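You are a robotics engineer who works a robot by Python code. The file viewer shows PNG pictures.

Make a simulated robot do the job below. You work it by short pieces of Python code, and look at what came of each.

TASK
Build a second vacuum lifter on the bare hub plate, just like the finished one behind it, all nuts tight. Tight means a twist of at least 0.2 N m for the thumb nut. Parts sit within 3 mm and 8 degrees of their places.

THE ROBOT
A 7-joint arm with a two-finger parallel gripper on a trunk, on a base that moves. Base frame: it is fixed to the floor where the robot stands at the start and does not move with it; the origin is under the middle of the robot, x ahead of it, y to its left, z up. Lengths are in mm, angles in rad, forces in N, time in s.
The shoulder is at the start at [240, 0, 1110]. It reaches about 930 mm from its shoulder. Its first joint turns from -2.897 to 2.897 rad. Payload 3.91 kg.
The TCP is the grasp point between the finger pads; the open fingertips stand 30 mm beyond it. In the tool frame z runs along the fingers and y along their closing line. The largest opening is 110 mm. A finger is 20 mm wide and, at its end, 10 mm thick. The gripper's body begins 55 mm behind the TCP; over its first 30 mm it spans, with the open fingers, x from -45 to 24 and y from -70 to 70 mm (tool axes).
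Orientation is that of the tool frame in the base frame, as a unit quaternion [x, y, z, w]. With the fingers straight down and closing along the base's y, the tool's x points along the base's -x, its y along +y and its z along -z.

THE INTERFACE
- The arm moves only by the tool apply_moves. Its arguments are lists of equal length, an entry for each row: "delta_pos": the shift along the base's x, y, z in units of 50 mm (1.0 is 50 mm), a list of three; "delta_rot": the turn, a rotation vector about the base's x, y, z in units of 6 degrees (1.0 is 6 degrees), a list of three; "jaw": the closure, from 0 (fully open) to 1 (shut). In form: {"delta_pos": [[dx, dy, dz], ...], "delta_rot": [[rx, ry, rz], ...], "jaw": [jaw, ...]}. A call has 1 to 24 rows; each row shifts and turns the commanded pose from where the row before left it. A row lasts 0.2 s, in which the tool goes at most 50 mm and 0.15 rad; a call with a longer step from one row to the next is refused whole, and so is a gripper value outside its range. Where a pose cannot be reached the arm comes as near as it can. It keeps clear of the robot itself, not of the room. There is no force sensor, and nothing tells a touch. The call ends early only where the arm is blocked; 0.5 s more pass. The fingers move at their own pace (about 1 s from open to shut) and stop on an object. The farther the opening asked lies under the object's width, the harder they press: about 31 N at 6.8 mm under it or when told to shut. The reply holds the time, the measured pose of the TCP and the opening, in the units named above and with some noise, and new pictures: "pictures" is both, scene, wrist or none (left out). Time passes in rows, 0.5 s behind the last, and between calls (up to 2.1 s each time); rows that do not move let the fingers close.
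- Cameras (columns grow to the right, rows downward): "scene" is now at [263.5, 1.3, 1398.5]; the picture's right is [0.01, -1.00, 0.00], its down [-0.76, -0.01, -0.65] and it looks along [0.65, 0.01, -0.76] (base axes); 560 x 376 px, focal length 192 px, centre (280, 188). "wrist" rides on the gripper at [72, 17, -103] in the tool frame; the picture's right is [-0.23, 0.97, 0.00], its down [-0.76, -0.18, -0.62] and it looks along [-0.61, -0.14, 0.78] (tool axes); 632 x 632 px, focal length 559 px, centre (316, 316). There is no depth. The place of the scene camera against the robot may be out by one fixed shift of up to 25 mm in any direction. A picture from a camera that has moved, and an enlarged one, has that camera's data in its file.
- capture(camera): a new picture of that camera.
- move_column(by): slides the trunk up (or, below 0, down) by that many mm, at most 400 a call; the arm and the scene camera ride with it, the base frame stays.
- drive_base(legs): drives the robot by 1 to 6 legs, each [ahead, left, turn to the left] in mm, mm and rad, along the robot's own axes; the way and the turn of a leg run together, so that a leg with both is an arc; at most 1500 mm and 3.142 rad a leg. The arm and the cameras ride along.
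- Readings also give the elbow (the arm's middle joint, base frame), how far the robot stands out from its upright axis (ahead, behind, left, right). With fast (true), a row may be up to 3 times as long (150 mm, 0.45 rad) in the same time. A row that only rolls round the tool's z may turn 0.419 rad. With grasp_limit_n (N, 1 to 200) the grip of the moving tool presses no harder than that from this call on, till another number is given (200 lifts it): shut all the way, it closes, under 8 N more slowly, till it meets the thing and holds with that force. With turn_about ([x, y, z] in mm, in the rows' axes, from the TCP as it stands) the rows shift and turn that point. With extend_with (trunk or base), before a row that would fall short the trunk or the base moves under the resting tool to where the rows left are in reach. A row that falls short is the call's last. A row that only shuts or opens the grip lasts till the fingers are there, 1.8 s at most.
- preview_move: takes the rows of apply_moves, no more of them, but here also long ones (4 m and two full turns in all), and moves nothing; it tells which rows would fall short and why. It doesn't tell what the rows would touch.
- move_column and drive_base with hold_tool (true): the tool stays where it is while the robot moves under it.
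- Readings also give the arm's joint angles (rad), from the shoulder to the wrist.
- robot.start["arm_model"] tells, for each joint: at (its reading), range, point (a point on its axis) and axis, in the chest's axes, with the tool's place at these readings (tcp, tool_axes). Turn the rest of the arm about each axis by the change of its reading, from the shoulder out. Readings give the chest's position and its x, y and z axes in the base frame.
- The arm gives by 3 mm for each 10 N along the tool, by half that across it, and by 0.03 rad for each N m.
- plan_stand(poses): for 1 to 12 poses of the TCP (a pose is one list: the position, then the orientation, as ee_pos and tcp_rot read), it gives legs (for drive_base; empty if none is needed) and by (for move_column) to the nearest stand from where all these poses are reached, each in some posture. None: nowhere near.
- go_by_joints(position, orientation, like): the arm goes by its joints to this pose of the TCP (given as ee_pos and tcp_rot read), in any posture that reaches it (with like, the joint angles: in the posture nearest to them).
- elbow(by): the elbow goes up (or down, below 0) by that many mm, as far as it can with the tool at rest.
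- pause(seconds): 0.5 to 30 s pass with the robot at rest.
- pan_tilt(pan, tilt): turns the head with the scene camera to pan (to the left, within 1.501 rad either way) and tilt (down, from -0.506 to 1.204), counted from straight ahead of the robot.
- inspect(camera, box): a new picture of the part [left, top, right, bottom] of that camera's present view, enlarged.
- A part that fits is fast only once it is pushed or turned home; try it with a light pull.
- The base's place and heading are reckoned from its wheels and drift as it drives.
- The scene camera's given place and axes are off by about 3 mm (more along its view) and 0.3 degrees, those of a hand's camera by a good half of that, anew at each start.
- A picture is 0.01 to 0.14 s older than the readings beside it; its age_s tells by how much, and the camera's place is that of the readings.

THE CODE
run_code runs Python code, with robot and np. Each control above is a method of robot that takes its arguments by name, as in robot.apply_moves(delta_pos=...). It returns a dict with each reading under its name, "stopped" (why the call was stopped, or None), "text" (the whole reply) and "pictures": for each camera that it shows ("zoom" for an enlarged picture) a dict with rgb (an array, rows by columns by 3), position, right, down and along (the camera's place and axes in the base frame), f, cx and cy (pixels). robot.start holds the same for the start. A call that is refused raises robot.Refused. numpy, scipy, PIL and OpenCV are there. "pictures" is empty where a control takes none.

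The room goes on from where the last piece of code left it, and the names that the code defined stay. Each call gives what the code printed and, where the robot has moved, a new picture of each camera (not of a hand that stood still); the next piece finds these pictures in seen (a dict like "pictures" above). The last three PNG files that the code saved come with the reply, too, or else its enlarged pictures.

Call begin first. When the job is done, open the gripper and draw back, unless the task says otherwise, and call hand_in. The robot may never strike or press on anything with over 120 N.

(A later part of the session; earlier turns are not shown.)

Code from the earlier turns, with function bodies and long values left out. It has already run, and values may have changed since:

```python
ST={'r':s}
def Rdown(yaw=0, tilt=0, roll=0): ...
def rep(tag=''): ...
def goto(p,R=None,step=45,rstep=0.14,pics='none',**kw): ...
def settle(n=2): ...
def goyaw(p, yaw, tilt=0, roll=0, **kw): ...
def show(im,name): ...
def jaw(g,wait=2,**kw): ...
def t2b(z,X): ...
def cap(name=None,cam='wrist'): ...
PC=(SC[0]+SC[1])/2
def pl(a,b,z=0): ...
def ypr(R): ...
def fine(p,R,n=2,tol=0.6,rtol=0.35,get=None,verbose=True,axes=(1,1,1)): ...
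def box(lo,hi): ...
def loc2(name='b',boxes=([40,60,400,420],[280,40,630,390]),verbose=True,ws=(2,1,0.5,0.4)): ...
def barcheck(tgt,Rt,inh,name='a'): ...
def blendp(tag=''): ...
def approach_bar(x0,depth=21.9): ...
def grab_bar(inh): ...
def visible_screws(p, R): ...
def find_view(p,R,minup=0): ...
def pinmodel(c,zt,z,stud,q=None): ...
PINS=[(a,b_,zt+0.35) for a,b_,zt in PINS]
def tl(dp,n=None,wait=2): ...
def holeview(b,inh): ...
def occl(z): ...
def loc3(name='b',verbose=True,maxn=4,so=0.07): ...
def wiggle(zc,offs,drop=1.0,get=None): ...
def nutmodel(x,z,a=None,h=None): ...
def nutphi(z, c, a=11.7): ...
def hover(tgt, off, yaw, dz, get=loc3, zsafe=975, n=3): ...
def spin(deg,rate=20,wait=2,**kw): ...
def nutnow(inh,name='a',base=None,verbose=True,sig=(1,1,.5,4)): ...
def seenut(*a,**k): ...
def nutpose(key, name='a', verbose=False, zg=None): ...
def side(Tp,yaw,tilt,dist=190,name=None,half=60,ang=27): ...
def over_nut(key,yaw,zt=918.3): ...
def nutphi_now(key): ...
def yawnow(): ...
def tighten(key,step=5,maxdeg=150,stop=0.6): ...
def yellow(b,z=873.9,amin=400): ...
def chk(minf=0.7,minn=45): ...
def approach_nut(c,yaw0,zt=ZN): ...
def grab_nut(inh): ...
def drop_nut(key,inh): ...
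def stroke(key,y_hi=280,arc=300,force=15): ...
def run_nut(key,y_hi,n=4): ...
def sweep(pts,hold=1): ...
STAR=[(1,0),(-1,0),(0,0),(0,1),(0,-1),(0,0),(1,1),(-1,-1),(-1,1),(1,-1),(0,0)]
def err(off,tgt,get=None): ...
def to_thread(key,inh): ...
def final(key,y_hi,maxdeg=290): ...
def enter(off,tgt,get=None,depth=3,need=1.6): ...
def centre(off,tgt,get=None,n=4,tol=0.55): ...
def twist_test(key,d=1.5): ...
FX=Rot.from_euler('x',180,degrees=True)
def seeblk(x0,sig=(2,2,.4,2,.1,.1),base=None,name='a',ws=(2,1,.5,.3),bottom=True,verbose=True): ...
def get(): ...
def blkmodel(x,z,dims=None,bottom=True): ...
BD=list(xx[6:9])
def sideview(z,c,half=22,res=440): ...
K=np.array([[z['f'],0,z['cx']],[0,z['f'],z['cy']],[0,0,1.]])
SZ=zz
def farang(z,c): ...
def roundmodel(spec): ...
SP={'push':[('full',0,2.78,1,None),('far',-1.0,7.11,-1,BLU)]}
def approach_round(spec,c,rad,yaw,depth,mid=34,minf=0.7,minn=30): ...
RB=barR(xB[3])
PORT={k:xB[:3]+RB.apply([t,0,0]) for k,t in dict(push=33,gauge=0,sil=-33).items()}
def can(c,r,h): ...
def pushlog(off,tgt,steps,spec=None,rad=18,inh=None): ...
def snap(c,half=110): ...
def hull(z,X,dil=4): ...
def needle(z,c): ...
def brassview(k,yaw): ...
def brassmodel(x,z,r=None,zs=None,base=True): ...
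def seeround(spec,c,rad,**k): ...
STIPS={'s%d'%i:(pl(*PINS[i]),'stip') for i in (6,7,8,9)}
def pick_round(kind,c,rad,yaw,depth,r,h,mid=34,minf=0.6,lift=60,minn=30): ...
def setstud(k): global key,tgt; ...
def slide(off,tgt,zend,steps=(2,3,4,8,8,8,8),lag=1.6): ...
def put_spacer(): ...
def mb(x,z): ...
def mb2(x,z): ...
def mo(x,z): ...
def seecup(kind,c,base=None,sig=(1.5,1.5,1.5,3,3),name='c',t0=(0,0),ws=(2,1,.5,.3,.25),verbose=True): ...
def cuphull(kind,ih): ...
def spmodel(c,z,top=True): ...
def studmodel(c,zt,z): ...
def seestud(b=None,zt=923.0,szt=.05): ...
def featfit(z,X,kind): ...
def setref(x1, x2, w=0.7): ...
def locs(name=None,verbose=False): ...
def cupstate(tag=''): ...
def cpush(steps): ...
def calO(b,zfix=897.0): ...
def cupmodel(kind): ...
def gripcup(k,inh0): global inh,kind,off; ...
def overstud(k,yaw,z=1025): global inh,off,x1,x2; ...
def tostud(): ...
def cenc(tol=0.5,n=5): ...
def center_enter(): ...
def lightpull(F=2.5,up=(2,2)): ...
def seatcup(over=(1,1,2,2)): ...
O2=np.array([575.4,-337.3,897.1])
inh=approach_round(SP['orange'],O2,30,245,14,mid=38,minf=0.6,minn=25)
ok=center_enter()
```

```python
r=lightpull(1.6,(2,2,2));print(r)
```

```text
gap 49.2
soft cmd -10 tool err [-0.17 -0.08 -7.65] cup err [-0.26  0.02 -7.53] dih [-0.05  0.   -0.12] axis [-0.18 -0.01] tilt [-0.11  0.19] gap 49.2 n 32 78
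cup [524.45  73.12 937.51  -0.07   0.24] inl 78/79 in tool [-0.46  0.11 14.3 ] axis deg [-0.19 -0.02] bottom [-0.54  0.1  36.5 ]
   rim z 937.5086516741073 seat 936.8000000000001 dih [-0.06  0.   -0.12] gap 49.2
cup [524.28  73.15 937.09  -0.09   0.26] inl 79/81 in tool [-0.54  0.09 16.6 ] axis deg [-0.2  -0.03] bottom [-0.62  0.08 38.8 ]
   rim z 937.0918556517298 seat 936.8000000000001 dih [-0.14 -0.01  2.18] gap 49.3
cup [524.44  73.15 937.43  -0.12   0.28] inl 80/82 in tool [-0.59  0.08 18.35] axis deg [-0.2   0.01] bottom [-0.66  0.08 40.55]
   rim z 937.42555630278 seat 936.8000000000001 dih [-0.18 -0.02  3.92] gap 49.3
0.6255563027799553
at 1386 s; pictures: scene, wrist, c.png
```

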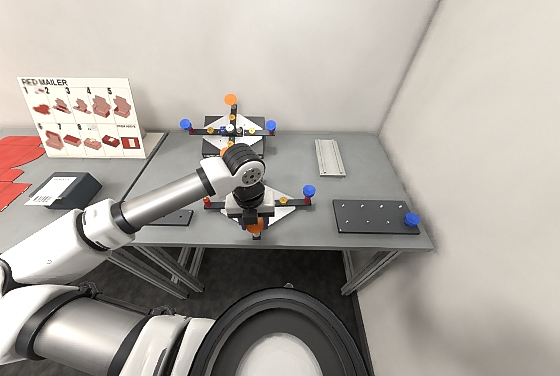

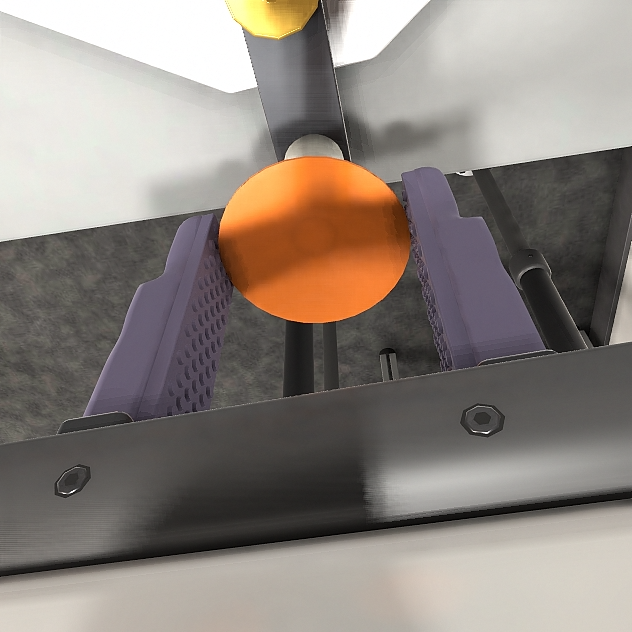

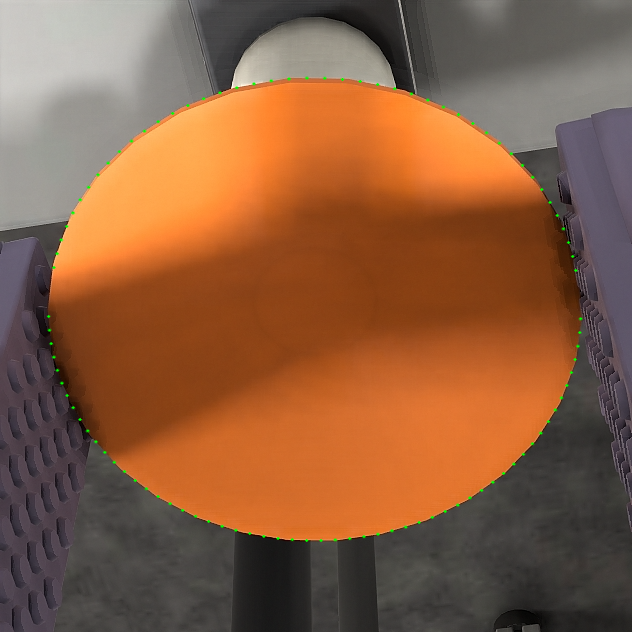

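```python
print(jaw(62,3,grasp_limit_n=200));tl((0,0,75));ST['held']=[]
goyaw([590,-60,1030],90,step=30);goyaw([590,-200,1030],-40,step=30);jaw(52,1);rep()
goyaw([576,-330,1010],-70,step=30);settle();rep()
```

```text
62.3
 t 1396.4 p [ 588.5 -200.5 1032. ] ypr [-39.88  -0.15  -0.07] gap 52.3 q [-0.55  1.74  1.31  2.09  1.3   1.7   2.26] elb [557.9, 155.7, 1176.1]
 t 1398.3 p [ 577.9 -330.3 1010.2] ypr [-69.89   0.32   0.06] gap 52.3 q [-0.17  1.72  1.4   1.87  1.38  1.69  2.64] elb [596.5, 26.8, 1166.1]
at 1398 s; pictures: scene, wrist
```

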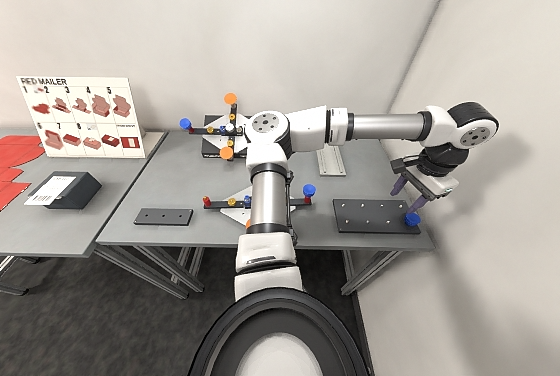

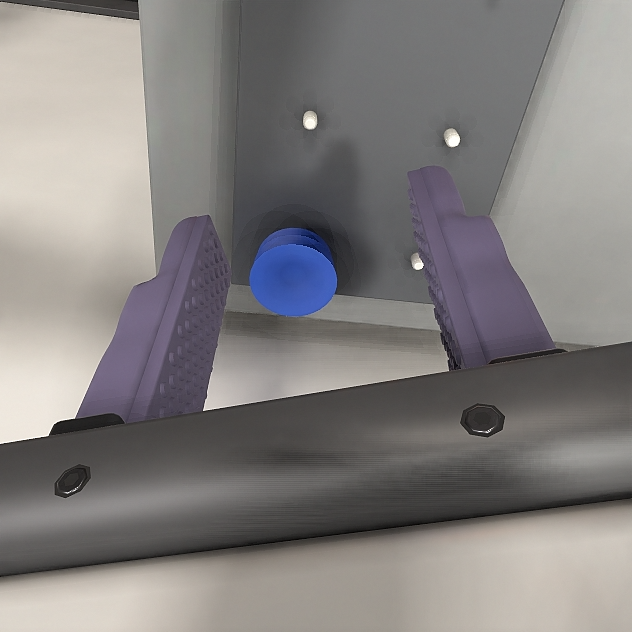

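```python
goyaw([576,-345,1000],-86,step=20);settle();rep()
b=cap();x,_,_=seecup('blue',[575.4,-401.5,907.1],b,name=None,sig=(3,3,.3,.5,.5),ws=(3,1.5,.7,.35,.25));B2=np.r_[x[:2],907.1]
goto([B2[0],-385,975],Rdown(-86),step=12);settle();goto(B2+[0,0,55],Rdown(-86),step=6);settle();rep()
inh=approach_round(SP['blue'],B2,25,-86,10,mid=36,minf=0.6,minn=25)
gripcup('blue',inh)
goto([580,-320,1025],step=20);rep()
```

```text
t 1399.8 p [ 575.8 -343.6  999.2] ypr [-85.87   0.01  -0.16] gap 52.3 q [-0.13  1.69  1.42  1.84  1.41  1.69  2.91] elb [597.3, 13.9, 1157.3]
cup [ 575.77 -400.53  907.15   -0.19    0.04] inl 125/126 in tool [-56.71  -3.68  92.35] axis deg [-0.21  0.12] bottom [-56.83  -3.61 124.55]
 t 1403.3 p [ 575.6 -401.7  961.9] ypr [-86.19   0.07   0.41] gap 52.3 q [0.02 1.66 1.5  1.71 1.48 1.64 2.92] elb [598.2, -39.7, 1142.3]
part [ 575.71 -400.13  907.07] inl 40/40 in tool [ 1.36 -0.21 55.  ]
part [ 575.8  -400.17  907.14] inl 28/40 in tool [-0.79  0.81 36.63]
part [ 575.83 -399.97  907.6 ] inl 38/39 in tool [-0.6   0.85 36.17]
part [ 575.61 -399.62  907.47] inl 38/40 in tool [-0.75  0.76 36.16]
part [ 575.61 -399.62  907.48] inl 38/40 in tool [-0.75  0.76 36.15]
part [ 575.91 -399.38  907.42] inl 37/38 in tool [ 0.45 -0.5   9.83]
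fine: left [-0.55  0.43  0.17] [-0.05 -0.12  0.33] after 1
cup [ 575.9  -399.39  907.39   -0.2    -0.02] inl 120/121 in tool [ 0.44 -0.5   9.86] axis deg [-0.26  0.13] bottom [ 0.3  -0.43 42.06]
cup [ 575.98 -399.89  907.43   -0.22   -0.04] inl 125/126 in tool [ 0.34  0.51 10.02] axis deg [-0.21  0.13] bottom [ 0.22  0.58 42.22]
gap 38.2
cup [ 575.25 -400.09  907.43   -0.21    0.32] inl 95/96 in tool [ 0.35  0.06 10.19] axis deg [-0.17 -0.24] bottom [ 0.26 -0.08 42.39]
cup [ 576.32 -399.65  910.     -0.12    0.27] inl 95/96 in tool [ 0.35  0.06 10.19] axis deg [-0.18 -0.21] bottom [ 0.25 -0.06 42.39]
cup [ 576.04 -400.16  921.91   -0.22    0.31] inl 95/96 in tool [ 0.35  0.06 10.2 ] axis deg [-0.19 -0.23] bottom [ 0.24 -0.07 42.4 ]
cup [ 575.33 -399.68 1001.85   -0.27    0.35] inl 95/96 in tool [ 0.32  0.05 10.27] axis deg [-0.23 -0.24] bottom [ 0.19 -0.08 42.46]
 t 1412.7 p [ 575.3 -399.4 1012.1] ypr [-86.19  -0.08  -0.08] gap 38.2 q [0.02 1.72 1.43 1.68 1.41 1.69 2.93] elb [592.5, -43.8, 1167.5]
 t 1414.2 p [ 580.  -321.3 1025.7] ypr [-86.19   0.41  -0.07] gap 38.2 q [-0.19  1.72  1.37  1.87  1.36  1.72  2.94] elb [594.5, 34.8, 1172.5]
at 1414 s; pictures: scene, wrist, a.png, c.png
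```

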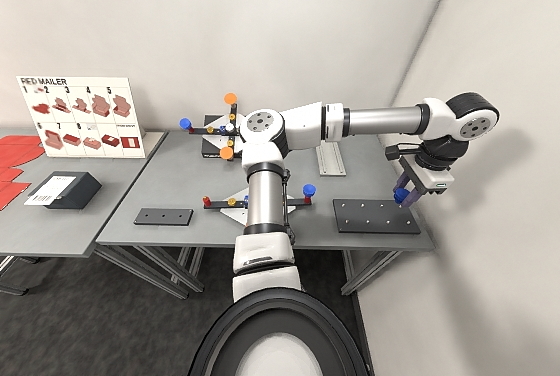

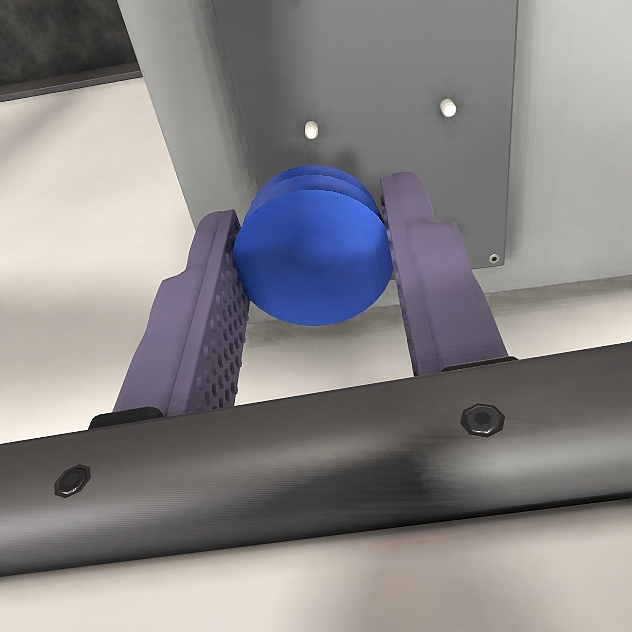

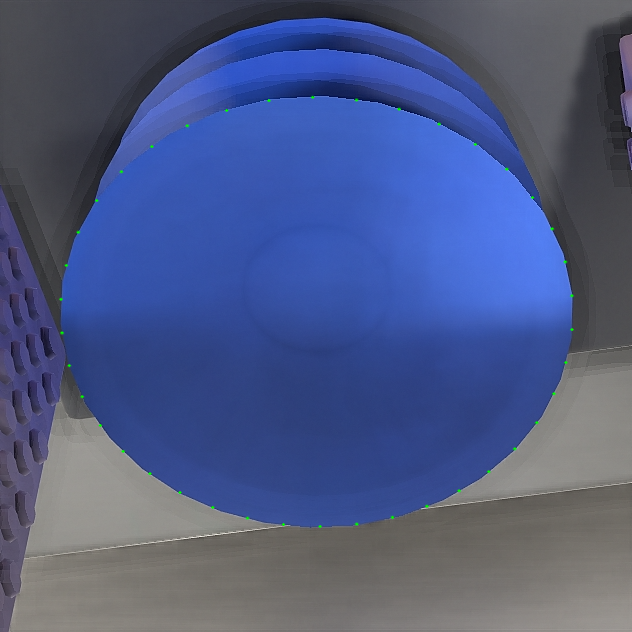

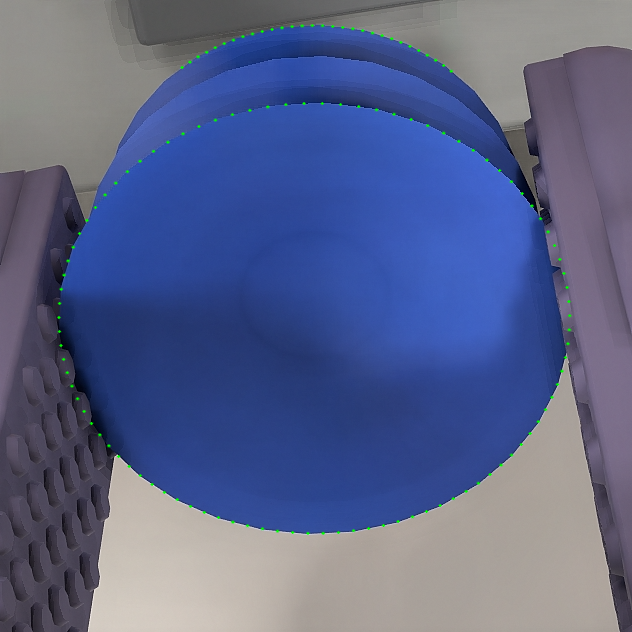

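```python
goyaw([600,-200,1030],-30,step=25,rstep=0.1)
overstud('left',94,z=1030)
```

```text
t 1422.8 p [ 628.   243.4 1030.3] ypr [94.13 -0.01  0.16] gap 38.2 q [-1.54  1.78  1.39  1.9   1.31  1.67  1.11] elb [281.5, 350.3, 1190.2]
cup [ 627.16  243.55 1020.44    0.2    -0.2 ] inl 95/96 in tool [ 0.32  0.06 10.24] axis deg [-0.17 -0.24] bottom [ 0.23 -0.07 42.44]
fit [627.66 243.7 ] n 100 inl 88 med 0.061
fit [627.81 244.39 922.61] n 44 inl 44 med 0.020
spacer-stud [-0.15 -0.69]
at 1423 s; pictures: scene, wrist, c.png, a.png
```

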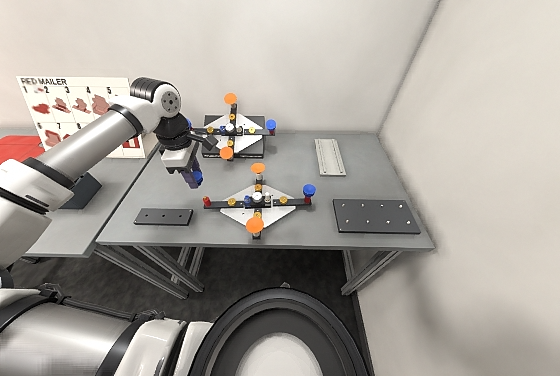

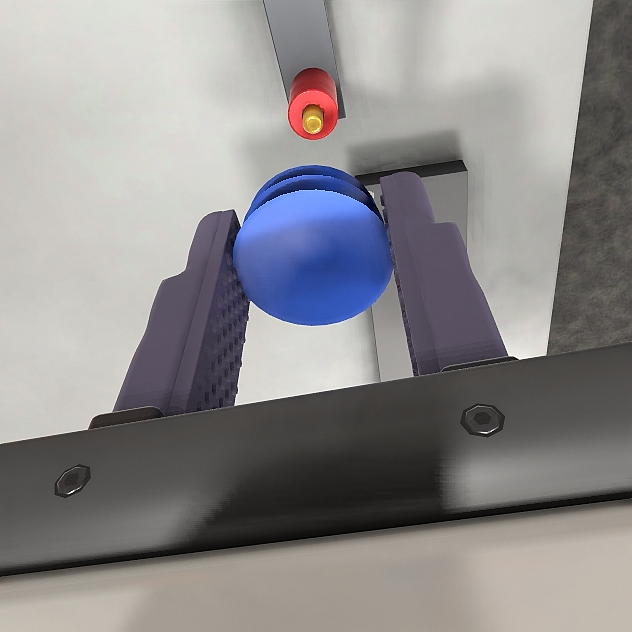

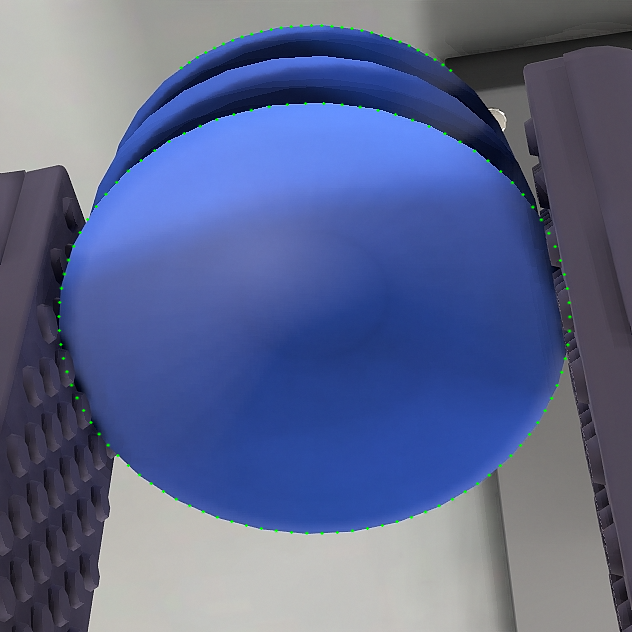

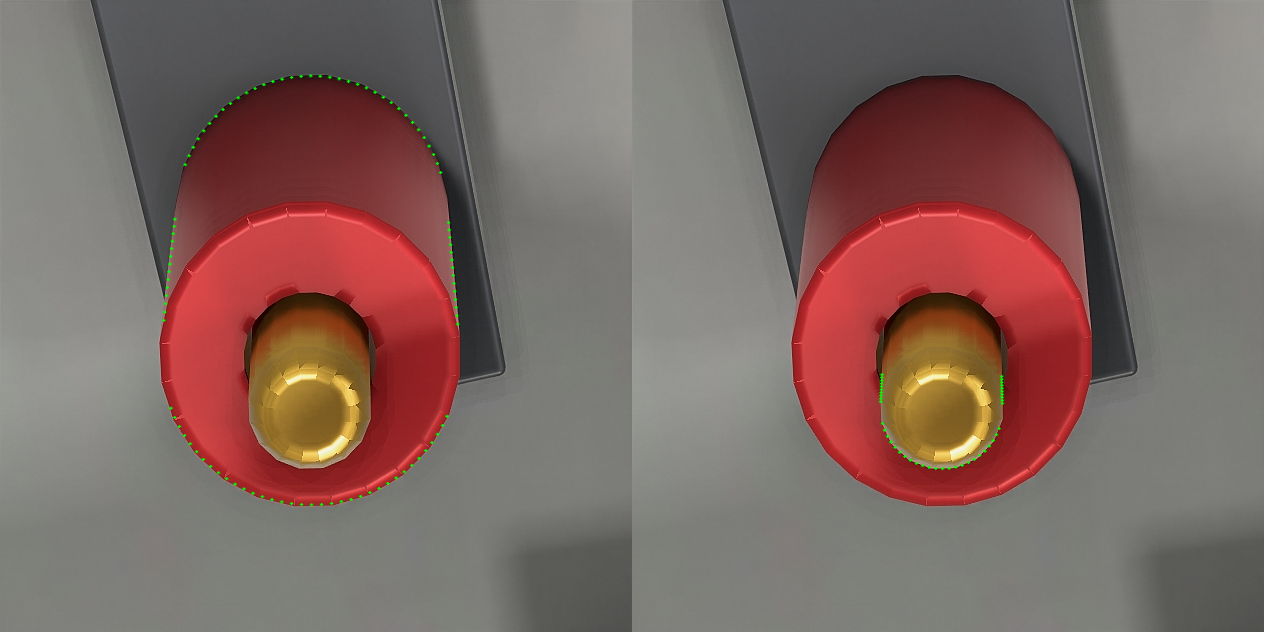

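```python
tostud();ok=center_enter();print(ok)
if ok: seatcup(over=(1,1,2,2))
show(ST['b']['rgb'],'c')
```

```text
corr [-0.15  0.78] 63 64
corr [ 0.22 -0.02] 58 58
fine: left [-0.13  0.05  0.45] [ 0.07 -0.06 -0.02] after 1
[ 0.09 -0.1   3.55]
 cmd 0 tool err [ 0.09 -0.1   3.55] cup err [ 0.08 -0.13  3.58] dih [ 0.02  0.   -0.03] axis [-0.17 -0.23] tilt [ 0.11 -0.16] gap 38.2 n 58 95
 cmd 0 tool err [ 0.09 -0.1   3.55] cup err [ 0.08 -0.13  3.59] dih [ 0.02  0.   -0.03] axis [-0.16 -0.23] tilt [ 0.1  -0.15] gap 38.2 n 58 95
c cmd 0 tool err [0.07 0.67 1.99] cup err [0.07 0.64 2.03] dih [ 0.03  0.   -0.04] axis [-0.16 -0.22] tilt [ 0.12 -0.11] gap 38.2 n 58 95
c cmd 0 tool err [ 0.09 -0.5   2.12] cup err [ 0.08 -0.53  2.16] dih [ 0.03  0.   -0.04] axis [-0.16 -0.23] tilt [ 0.16 -0.16] gap 38.2 n 55 95
in cmd -4 tool err [ 0.1  -0.02 -2.  ] cup err [ 0.1  -0.07 -1.95] dih [ 0.02  0.   -0.05] axis [-0.13 -0.24] tilt [ 0.08 -0.16] gap 38.2 n 52 95
True
 cmd -4 tool err [ 0.1  -0.02 -2.  ] cup err [ 0.1  -0.07 -1.95] dih [ 0.03  0.   -0.05] axis [-0.14 -0.23] tilt [ 0.09 -0.16] gap 38.2 n 52 95
 cmd -6 tool err [ 0.09 -0.07 -4.01] cup err [ 0.09 -0.11 -3.97] dih [ 0.02  0.01 -0.04] axis [-0.14 -0.23] tilt [ 0.09 -0.17] gap 38.2 n 49 95
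 cmd -8 tool err [ 0.18  0.16 -6.03] cup err [ 0.17  0.15 -6.01] dih [ 0.01  0.   -0.02] axis [-0.19 -0.24] tilt [ 0.17 -0.15] gap 38.2 n 47 95
 cmd -9 tool err [ 0.16 -0.11 -6.47] cup err [ 0.15 -0.12 -6.45] dih [ 0.01  0.   -0.02] axis [-0.18 -0.24] tilt [ 0.18 -0.13] gap 38.2 n 46 95
 cmd -10 tool err [ 0.21  0.07 -8.08] cup err [ 0.21  0.07 -8.06] dih [ 0.01  0.   -0.02] axis [-0.18 -0.25] tilt [ 0.16 -0.14] gap 38.2 n 45 95
press
 cmd -11 tool err [-0.03  0.2  -7.61] cup err [-0.03  0.16 -7.58] dih [ 0.01  0.   -0.03] axis [-0.13 -0.25] tilt [ 0.14 -0.1 ] gap 38.2 n 46 95
 cmd -12 tool err [ 0.    0.29 -7.86] cup err [-0.    0.27 -7.83] dih [ 0.01 -0.   -0.02] axis [-0.16 -0.22] tilt [ 0.17 -0.04] gap 38.2 n 45 95
 cmd -14 tool err [ 0.    0.37 -7.99] cup err [ 0.    0.34 -7.98] dih [ 0.01 -0.   -0.02] axis [-0.12 -0.23] tilt [ 0.19 -0.08] gap 38.2 n 46 95
 cmd -16 tool err [-0.02  0.36 -7.95] cup err [-0.02  0.3  -7.92] dih [ 0.01 -0.   -0.03] axis [-0.09 -0.22] tilt [ 0.17 -0.13] gap 38.2 n 46 95
ease
 cmd -10 tool err [-0.03  0.25 -7.62] cup err [-0.04  0.21 -7.6 ] dih [ 0.01 -0.   -0.02] axis [-0.12 -0.21] tilt [ 0.13 -0.09] gap 38.2 n 45 95
at 1435 s; pictures: scene, wrist, a.png, c.png
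```

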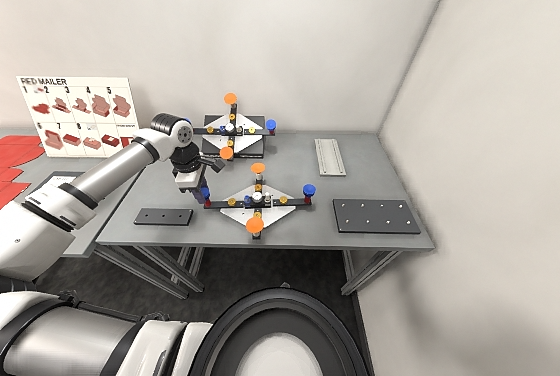

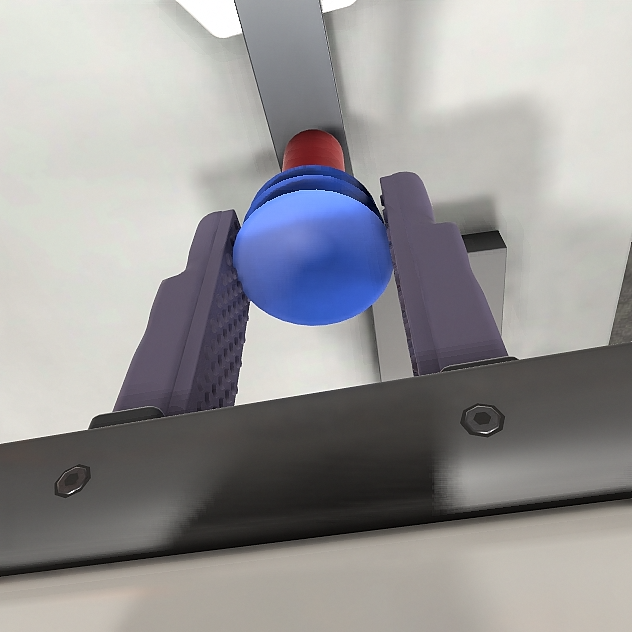

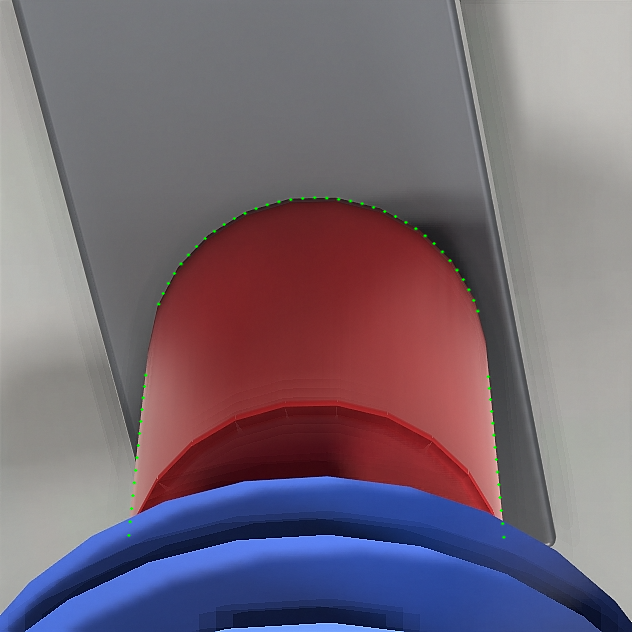

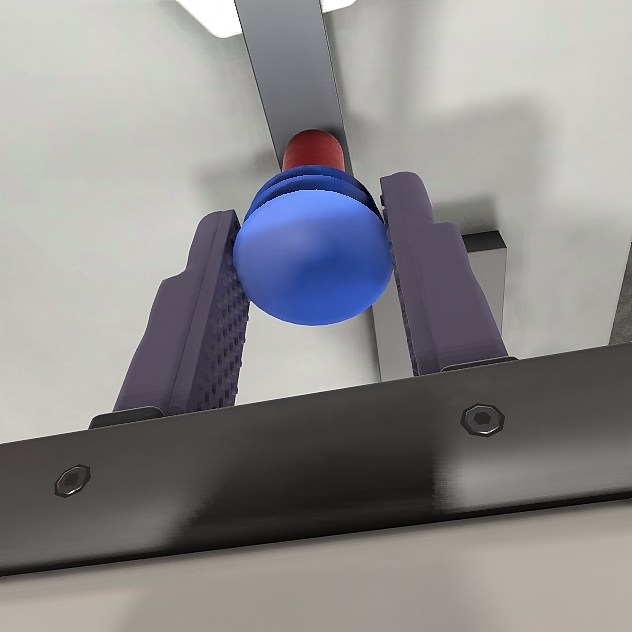

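```python
r=lightpull(1.6,(2,2,2));print(r)
import types
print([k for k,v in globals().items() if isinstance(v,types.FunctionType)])
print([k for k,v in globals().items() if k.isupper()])
```

```text
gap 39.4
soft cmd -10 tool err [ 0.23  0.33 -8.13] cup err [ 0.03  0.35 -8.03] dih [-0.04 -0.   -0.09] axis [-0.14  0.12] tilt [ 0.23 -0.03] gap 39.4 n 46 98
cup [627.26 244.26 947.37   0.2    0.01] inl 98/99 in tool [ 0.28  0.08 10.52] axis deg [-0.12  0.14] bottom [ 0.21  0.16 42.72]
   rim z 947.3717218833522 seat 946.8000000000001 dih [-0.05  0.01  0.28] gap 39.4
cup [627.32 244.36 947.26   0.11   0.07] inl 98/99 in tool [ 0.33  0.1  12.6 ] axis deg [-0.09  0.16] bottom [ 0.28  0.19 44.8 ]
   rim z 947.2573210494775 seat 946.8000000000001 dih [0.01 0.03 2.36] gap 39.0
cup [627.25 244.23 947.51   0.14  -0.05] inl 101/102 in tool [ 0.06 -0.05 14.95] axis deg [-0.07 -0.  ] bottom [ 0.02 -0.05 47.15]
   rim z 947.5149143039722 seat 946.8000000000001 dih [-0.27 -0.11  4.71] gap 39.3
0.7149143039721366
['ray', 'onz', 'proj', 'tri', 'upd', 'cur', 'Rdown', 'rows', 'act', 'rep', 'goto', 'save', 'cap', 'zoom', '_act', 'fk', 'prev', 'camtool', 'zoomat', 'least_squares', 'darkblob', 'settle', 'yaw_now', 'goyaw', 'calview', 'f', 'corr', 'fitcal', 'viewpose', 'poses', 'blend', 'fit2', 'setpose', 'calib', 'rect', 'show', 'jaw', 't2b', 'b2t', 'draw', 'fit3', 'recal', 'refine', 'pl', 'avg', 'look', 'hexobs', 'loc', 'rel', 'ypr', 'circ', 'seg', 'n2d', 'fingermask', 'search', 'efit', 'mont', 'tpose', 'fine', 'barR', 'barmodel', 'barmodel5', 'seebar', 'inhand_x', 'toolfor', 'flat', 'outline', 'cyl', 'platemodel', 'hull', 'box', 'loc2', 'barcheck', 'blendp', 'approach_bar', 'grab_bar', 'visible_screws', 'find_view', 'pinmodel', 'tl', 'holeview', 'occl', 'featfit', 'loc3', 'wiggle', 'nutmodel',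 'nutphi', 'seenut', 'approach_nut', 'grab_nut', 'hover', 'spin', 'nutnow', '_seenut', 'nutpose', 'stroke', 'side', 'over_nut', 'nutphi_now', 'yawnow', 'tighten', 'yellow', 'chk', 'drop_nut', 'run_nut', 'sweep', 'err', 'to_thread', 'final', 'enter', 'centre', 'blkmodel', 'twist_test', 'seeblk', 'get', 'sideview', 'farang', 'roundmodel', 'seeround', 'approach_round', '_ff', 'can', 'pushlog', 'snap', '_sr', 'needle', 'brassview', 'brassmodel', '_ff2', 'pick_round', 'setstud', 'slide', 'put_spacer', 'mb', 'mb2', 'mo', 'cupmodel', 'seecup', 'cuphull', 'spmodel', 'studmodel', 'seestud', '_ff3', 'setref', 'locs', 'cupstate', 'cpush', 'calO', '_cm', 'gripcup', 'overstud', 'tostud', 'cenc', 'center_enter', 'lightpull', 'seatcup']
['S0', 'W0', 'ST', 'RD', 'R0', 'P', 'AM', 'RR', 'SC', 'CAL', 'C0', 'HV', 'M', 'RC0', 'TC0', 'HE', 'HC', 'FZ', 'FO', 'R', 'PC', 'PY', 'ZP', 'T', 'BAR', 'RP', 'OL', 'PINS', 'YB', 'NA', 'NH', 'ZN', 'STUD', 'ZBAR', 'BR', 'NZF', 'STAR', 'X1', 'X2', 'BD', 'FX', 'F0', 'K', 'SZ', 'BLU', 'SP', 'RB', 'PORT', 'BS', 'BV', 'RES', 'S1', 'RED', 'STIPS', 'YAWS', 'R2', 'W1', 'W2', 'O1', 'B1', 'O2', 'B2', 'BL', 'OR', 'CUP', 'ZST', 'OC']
at 1439 s; pictures: scene, wrist, c.png
```

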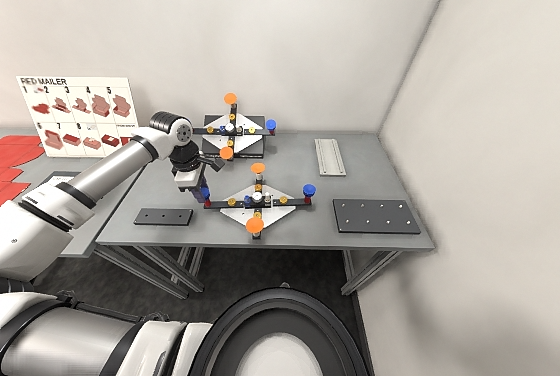

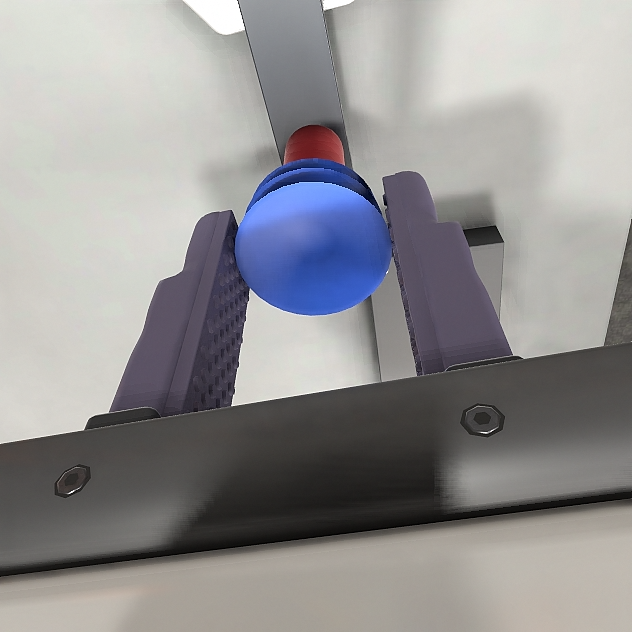

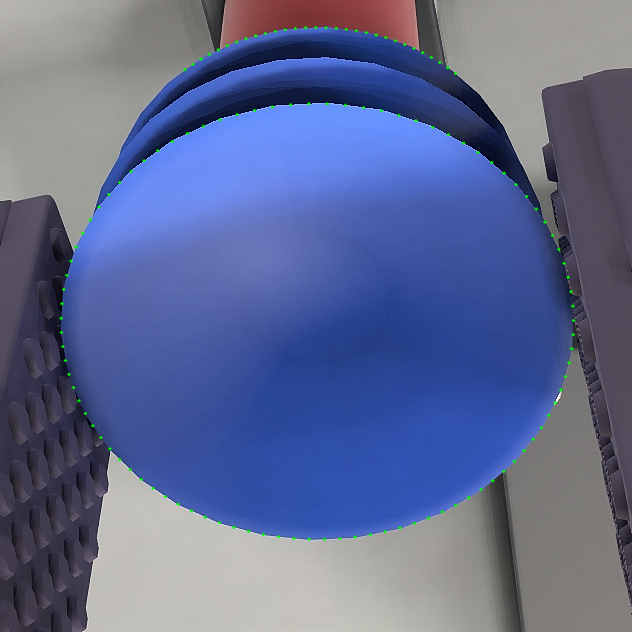

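```python
print(jaw(56,3,grasp_limit_n=200));tl((0,0,80));ST['held']=[]
print('BD',BD,'PORT',PORT,'RB',RB,'PINS',PINS,'STAR',STAR,'SZ',SZ,'FX',FX,'K',K)
goyaw([PC[0],PC[1],1030],4,step=30);settle();rep()
```

```text
56.5
BD [np.float64(10.201472665081694), np.float64(0.249686780824806), np.float64(3.5606552555330957)] PORT {'push': array([635.77, 112.45, 898.74]), 'gauge': array([638.07,  78.68, 898.74]), 'sil': array([640.19,  46.6 , 898.74])} RB Rotation.from_matrix(array([[-0.07, -1.  ,  0.  ],
                            [ 1.  , -0.07,  0.  ],
                            [ 0.  ,  0.  ,  1.  ]])) PINS [(30, 0, 883.65), (-30, 0, 883.65), (0, 57, 883.65), (0, -57, 883.65), (0, 17, 884.65), (0, -17, 884.65), (58, 0, 897.65), (-58, 0, 897.65), (0, 85, 897.65), (0, -85, 897.65)] STAR [(1, 0), (-1, 0), (0, 0), (0, 1), (0, -1), (0, 0), (1, 1), (-1, -1), (-1, 1), (1, -1), (0, 0)] SZ {'position': array([-58.92,  -5.67, 384.22]), 'right': array([ 0.2 ,  0.97, -0.09]), 'down': array([ 0.95, -0.18,  0.24]), 'along': array([ 0.22, -0.14, -0.97]), 'f': 1859.3, 'cx': 53.2, 'cy': 419.1, 'age_s': 0.035, 'rgb': array([[[232, 232, 230],
        [232, 232, 230],
        [230, 230, 228],
        ...,
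        [186, 185, 183],
        [186, 186, 184],
        [195, 194, 192]],

       [[233, 232, 230],
        [232, 231, 229],
        [231, 231, 229],
        ...,
        [183, 182, 179],
        [182, 181, 178],
        [187, 185, 183]],

       [[234, 233, 231],
        [231, 230, 229],
        [231, 230, 228],
        ...,
        [191, 189, 187],
        [190, 188, 185],
        [195, 193, 191]],

       ...,

       [[101, 100,  98],
        [102, 100,  99],
        [102, 100,  99],
        ...,
        [ 31,  30,  28],
        [ 30,  30,  28],
        [ 30,  31,  28]],

       [[100,  99,  97],
        [102, 100,  99],
        [101,  99,  98],
        ...,
        [ 31,  30,  28],
        [ 30,  29,  28],
        [ 29,  29,  27]],

       [[ 99, 100,  99],
        [100,  99,  99],
        [102, 100,  99],
        ...,
        [ 32,  31,  30],
        [ 28,  27,  27],
        [ 30,  29,  28]]], shape=(632, 632, 3), dtype=uint8)} FX Rotation.from_matrix(array([[ 1.,  0.,  0.],
                            [ 0., -1., -0.],
                            [ 0.,  0., -1.]])) K [[1859.3    0.    53.2]
 [   0.  1859.3  419.1]
 [   0.     0.     1. ]]
 t 1445.1 p [ 639.2   80.5 1030.3] ypr [ 4.01 -0.11 -0.12] gap 56.5 q [-1.26  1.74  1.33  2.08  1.31  1.69  2.22] elb [378.9, 324.8, 1178.1]
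at 1445 s; pictures: scene, wrist
```

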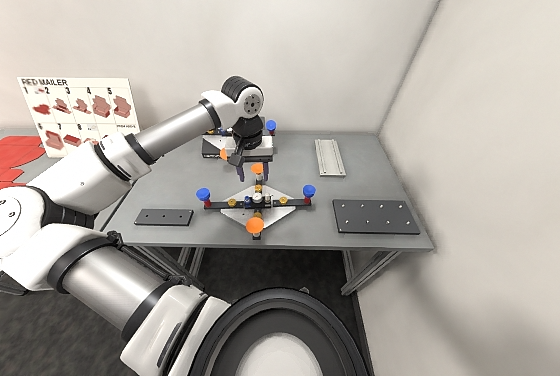

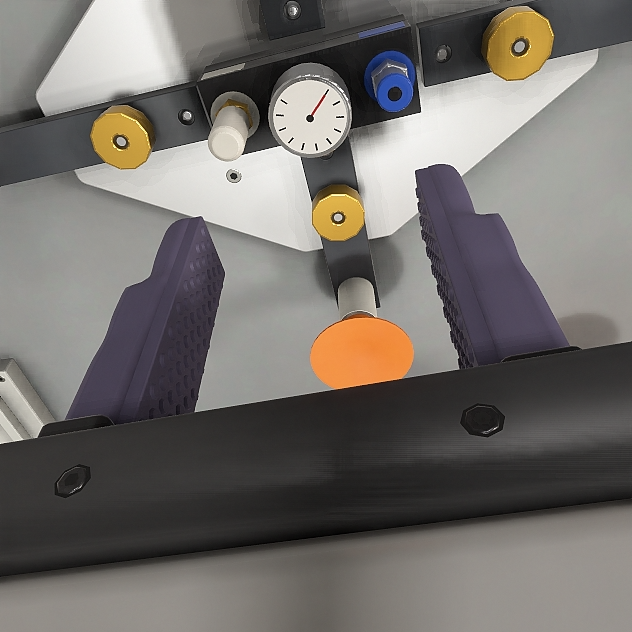

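```python
ST['feat']=dict(STIPS);ST['world']=[]
G=pl(0,-19,917.5);jaw(44,2)
goyaw([G[0],G[1],1000],93.9,step=30);goto(G+[0,0,55],Rdown(93.9),step=20);settle();rep()
b=loc3()
ST['ports']=()
x0=np.r_[PC[:2],898.7,93.91,0,0]
xb,ihb=seeblk(x0,base=b,name='a');print(xb[:2]-PC[:2])
```

```text
t 1450.4 p [637.3  60.4 973.2] ypr [93.73  0.16  0.17] gap 44.5 q [-1.24  1.86  1.54  2.13  1.3   1.44  0.63] elb [381.1, 316.4, 1215.8]
loc3 ['screw', 's7'] [0.09, 0.08] [638.11  60.98 972.55] [93.78  0.03  0.03] corr [ 0.23  0.74 -0.46]
block [637.83  79.16 899.23  94.32  -0.07  -0.  ] inl 58/73 in tool [-18.2   -0.95  73.31] [-179.45   -0.11   -0.04]
[ 0.12 -0.03]
at 1450 s; pictures: scene, wrist, b.png, a.png
```

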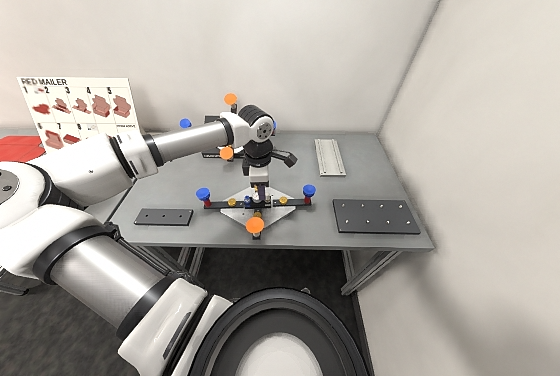

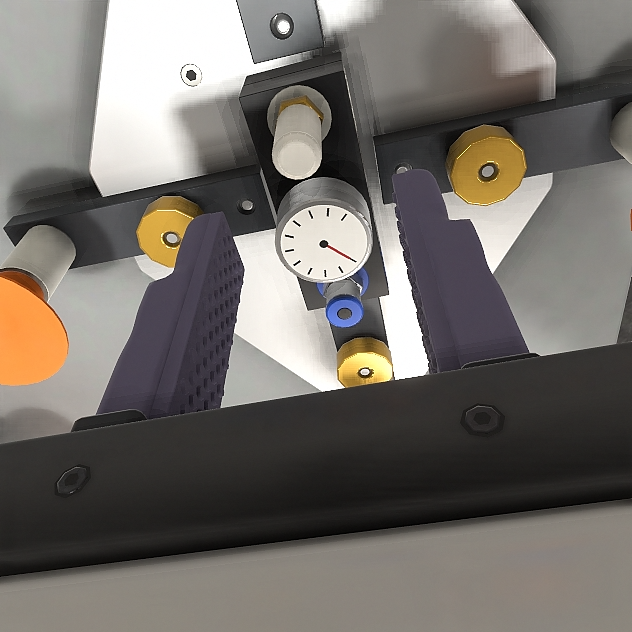

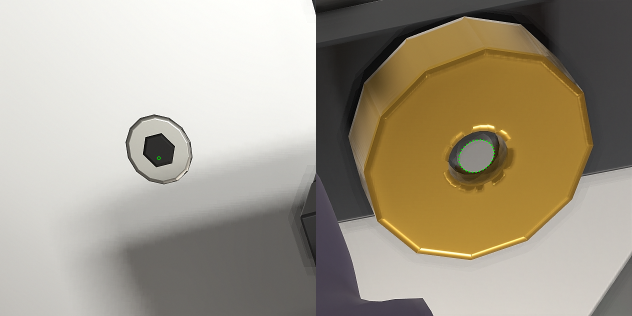

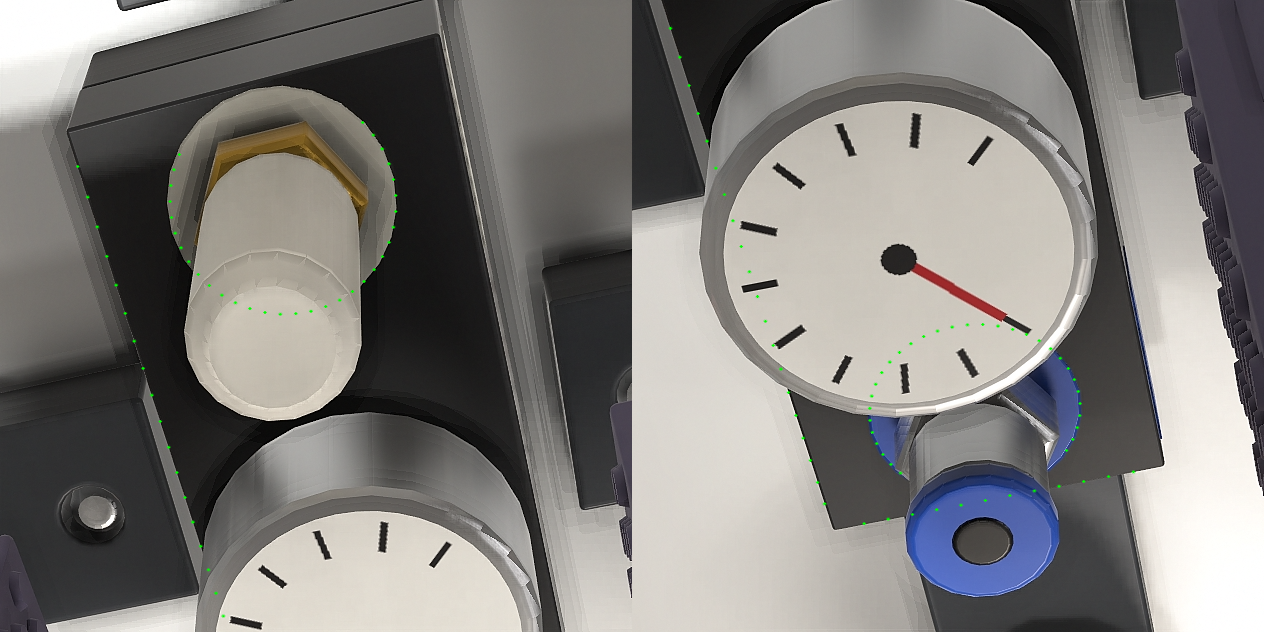

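```python
xg,ihg=seeround(SP['gauge'],np.r_[PC[:2],925],20,sig=(3,3,6),base=b,ws=(4,2,1,.5,.3),name='a')
Rg=Rdown(94.0)
goto(G+[0,0,20],Rg,step=12);settle()
b=fine(G+[0,0,0],Rg,n=3,get=lambda:loc3(),tol=0.55)
xg,ihg=seeround(SP['gauge'],xg,20,sig=(1,1,1),base=b,name='a')
```

```text
part [637.88  78.91 923.99] inl 99/116 in tool [-17.93  -0.98  48.55]
loc3 ['screw', 's7'] [0.09, 0.07] [638.98  61.45 936.67] [94.08 -0.22 -0.16] corr [ 0.07  0.76 -0.1 ]
loc3 ['screw', 's7'] [0.12, 0.08] [639.59  60.73 918.21] [94.1  -0.22 -0.17] corr [0.52 0.84 0.41]
loc3 ['screw', 's7'] [0.1, 0.06] [639.02  60.76 916.72] [94.09 -0.16 -0.16] corr [0.43 0.68 0.5 ]
loc3 ['screw', 's7'] [0.11, 0.07] [639.01  60.73 917.82] [94.09 -0.21 -0.16] corr [0.45 1.17 0.18]
fine: left [-0.01 -0.49 -0.32] [-0.22  0.15 -0.09] after 3
part [637.85  78.6  923.91] inl 49/68 in tool [-17.93  -0.13  -6.03]
at 1454 s; pictures: scene, wrist, b.png, a.png
```

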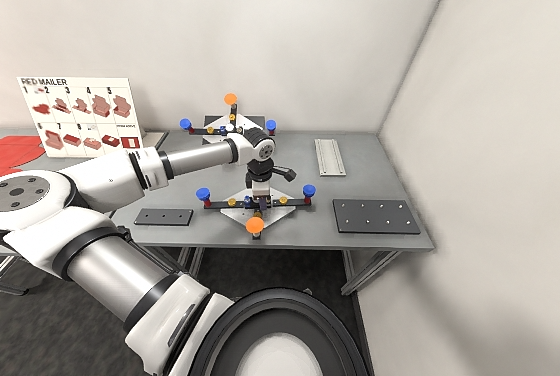

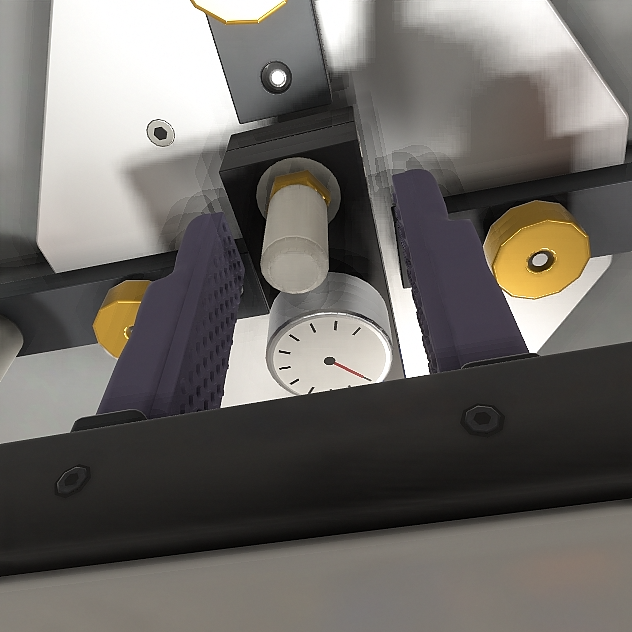

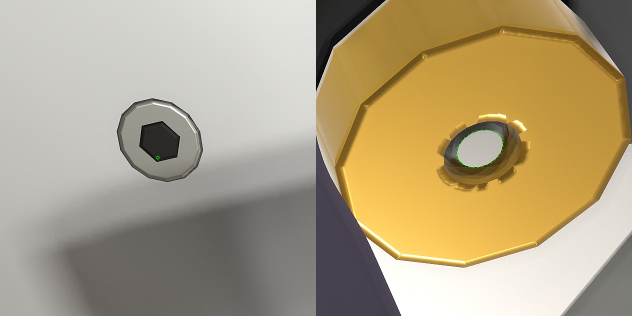

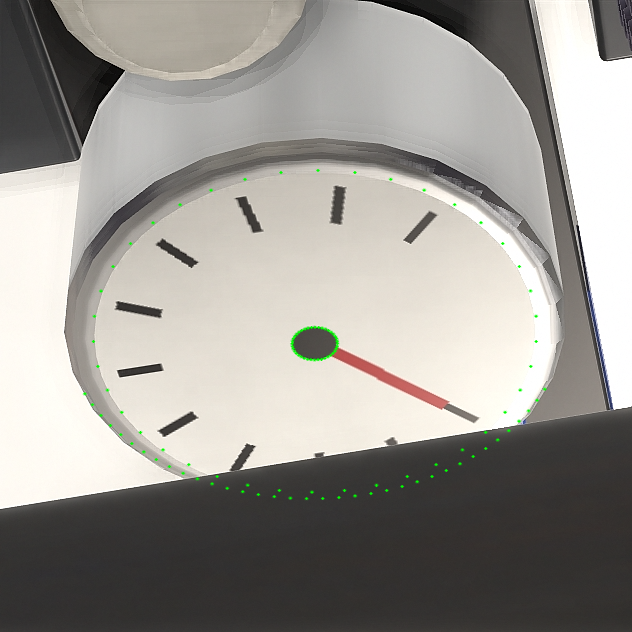

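```python
print(jaw(0,6,grasp_limit_n=2))
b=loc3(verbose=False,name=None);xg,IHG=seeround(SP['gauge'],xg,20,sig=(1,1,.5),base=b,name=None);TP0=b['tp'].copy();ST['cmd']=0
def blkstate(tag=''):
    b=loc3(verbose=False,name=None)
    x_,ih=seeround(SP['gauge'],t2b(b,ST.get('ihg',IHG)),20,sig=(.05,.3,3),base=b,name=None,verbose=False,ws=(2.5,1.2,.5,.3));ST['ihg']=ih;ST['b']=b
    print(tag,'cmd',ST['cmd'],'tool-TP0',b['tp']-TP0,'ypr',ypr(b['tR']),'gauge dih',ih-IHG,'gauge',x_,'gap',b['gap'],'n',b['nobs'],ST['inl']);return b['tp']-TP0,ih-IHG
def bpush(steps):
    for dz in steps:
        tl((0,0,dz),max(1,abs(dz)//2));ST['cmd']+=dz;r=blkstate()
    return r
ST['ihg']=IHG;blkstate();bpush([2,2]);show(ST['b']['rgb'],'c')
```

```text
33.8
part [637.42  78.11 924.44] inl 50/64 in tool [-17.52   0.3   -6.59]
 cmd 0 tool-TP0 [-0. -0.  0.] ypr [94.1  -0.23 -0.14] gauge dih [ 0.09  0.01 -0.09] gauge [637.41  78.02 924.53] gap 33.8 n 2 51
 cmd 2 tool-TP0 [-0.03 -0.01  1.39] ypr [94.11 -0.2  -0.1 ] gauge dih [ 0.13  0.14 -0.2 ] gauge [637.26  77.95 926.02] gap 33.8 n 2 54
 cmd 4 tool-TP0 [0.03 0.01 2.99] ypr [94.08 -0.24 -0.13] gauge dih [-0.65  0.14  0.57] gauge [637.27  78.76 926.88] gap 33.8 n 2 54
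at 1458 s; pictures: scene, wrist, c.png
```

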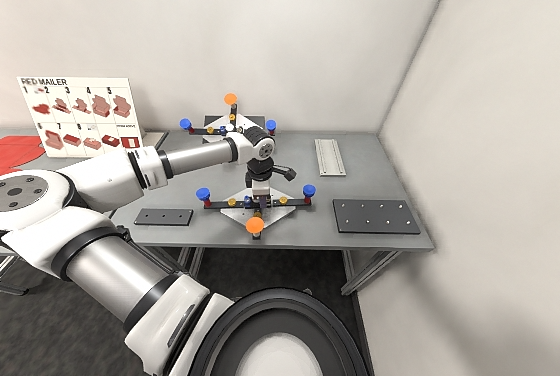

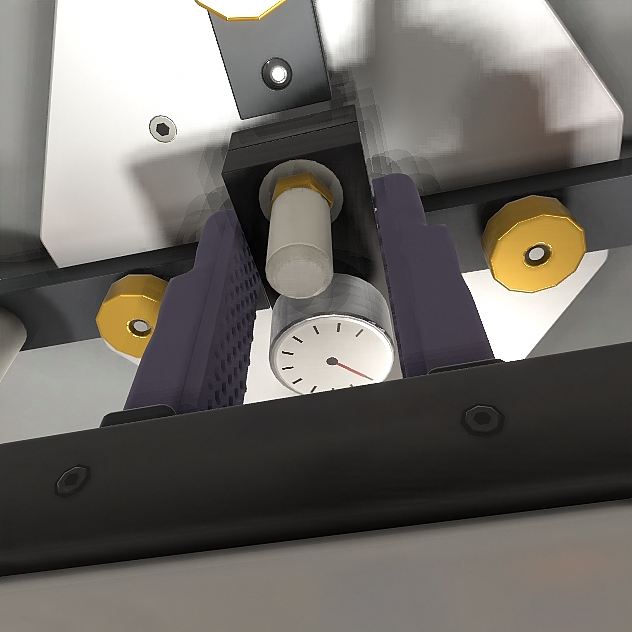

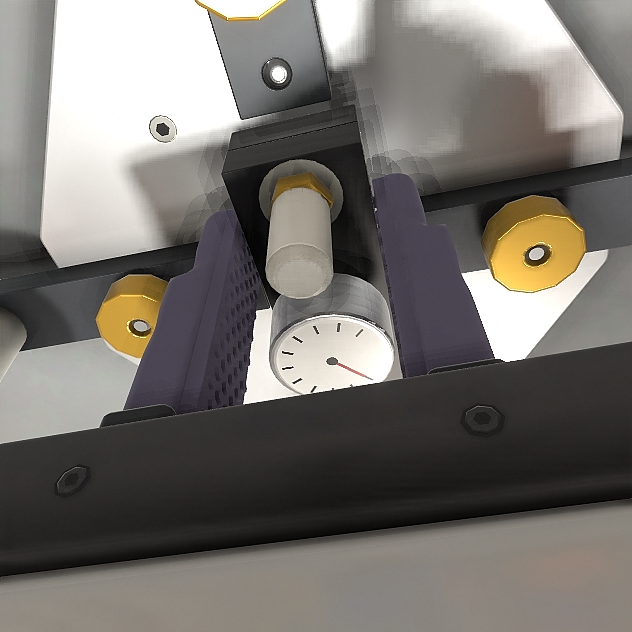

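```python
bpush([-2,-2]);print(jaw(42,3));settle(2);print(jaw(0,4,grasp_limit_n=200))
b=loc3(verbose=False,name=None);xg,IHG=seeround(SP['gauge'],np.r_[PC[:2],924.2],20,sig=(1,1,.3),base=b,name=None);TP0=b['tp'].copy();RT0=b['tR'];ST['cmd']=0;ST['ihg']=IHG;print(TP0)
bpush([3,4,5,6,8]);show(ST['b']['rgb'],'c')
```

```text
cmd 2 tool-TP0 [0.12 0.   2.05] ypr [94.11 -0.28 -0.11] gauge dih [-0.15  0.15  0.32] gauge [637.38  78.25 926.19] gap 33.8 n 2 54
 cmd 0 tool-TP0 [0.13 0.14 0.43] ypr [94.1  -0.22 -0.15] gauge dih [0.33 0.07 0.17] gauge [637.49  77.92 924.69] gap 33.8 n 2 49
42.0
33.2
part [637.56  78.37 924.25] inl 52/69 in tool [-17.65   0.27  -5.98]
[639.11  60.81 918.2 ]
 cmd 3 tool-TP0 [-0.01 -0.1   1.5 ] ypr [94.09 -0.17 -0.11] gauge dih [ 0.05  0.01 -0.05] gauge [637.55  78.21 925.78] gap 33.2 n 2 51
 cmd 7 tool-TP0 [ 0.2  -0.42  6.27] ypr [94.1  -0.2  -0.11] gauge dih [-0.    0.    0.01] gauge [637.76  77.95 930.51] gap 33.2 n 2 50
 cmd 12 tool-TP0 [-0.6  -0.59 11.39] ypr [94.1  -0.22 -0.12] gauge dih [-0.08 -0.02  0.09] gauge [636.97  77.86 935.55] gap 33.2 n 2 50
 cmd 18 tool-TP0 [-0.43 -0.68 17.17] ypr [94.09 -0.23 -0.13] gauge dih [-0.16 -0.03  0.17] gauge [637.15  77.84 941.25] gap 33.2 n 2 49
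 cmd 26 tool-TP0 [-0.01 -0.41 25.52] ypr [94.12 -0.18 -0.09] gauge dih [-0.23 -0.05  0.25] gauge [637.58  78.2  949.51] gap 33.2 n 2 50
at 1468 s; pictures: scene, wrist, c.png
```

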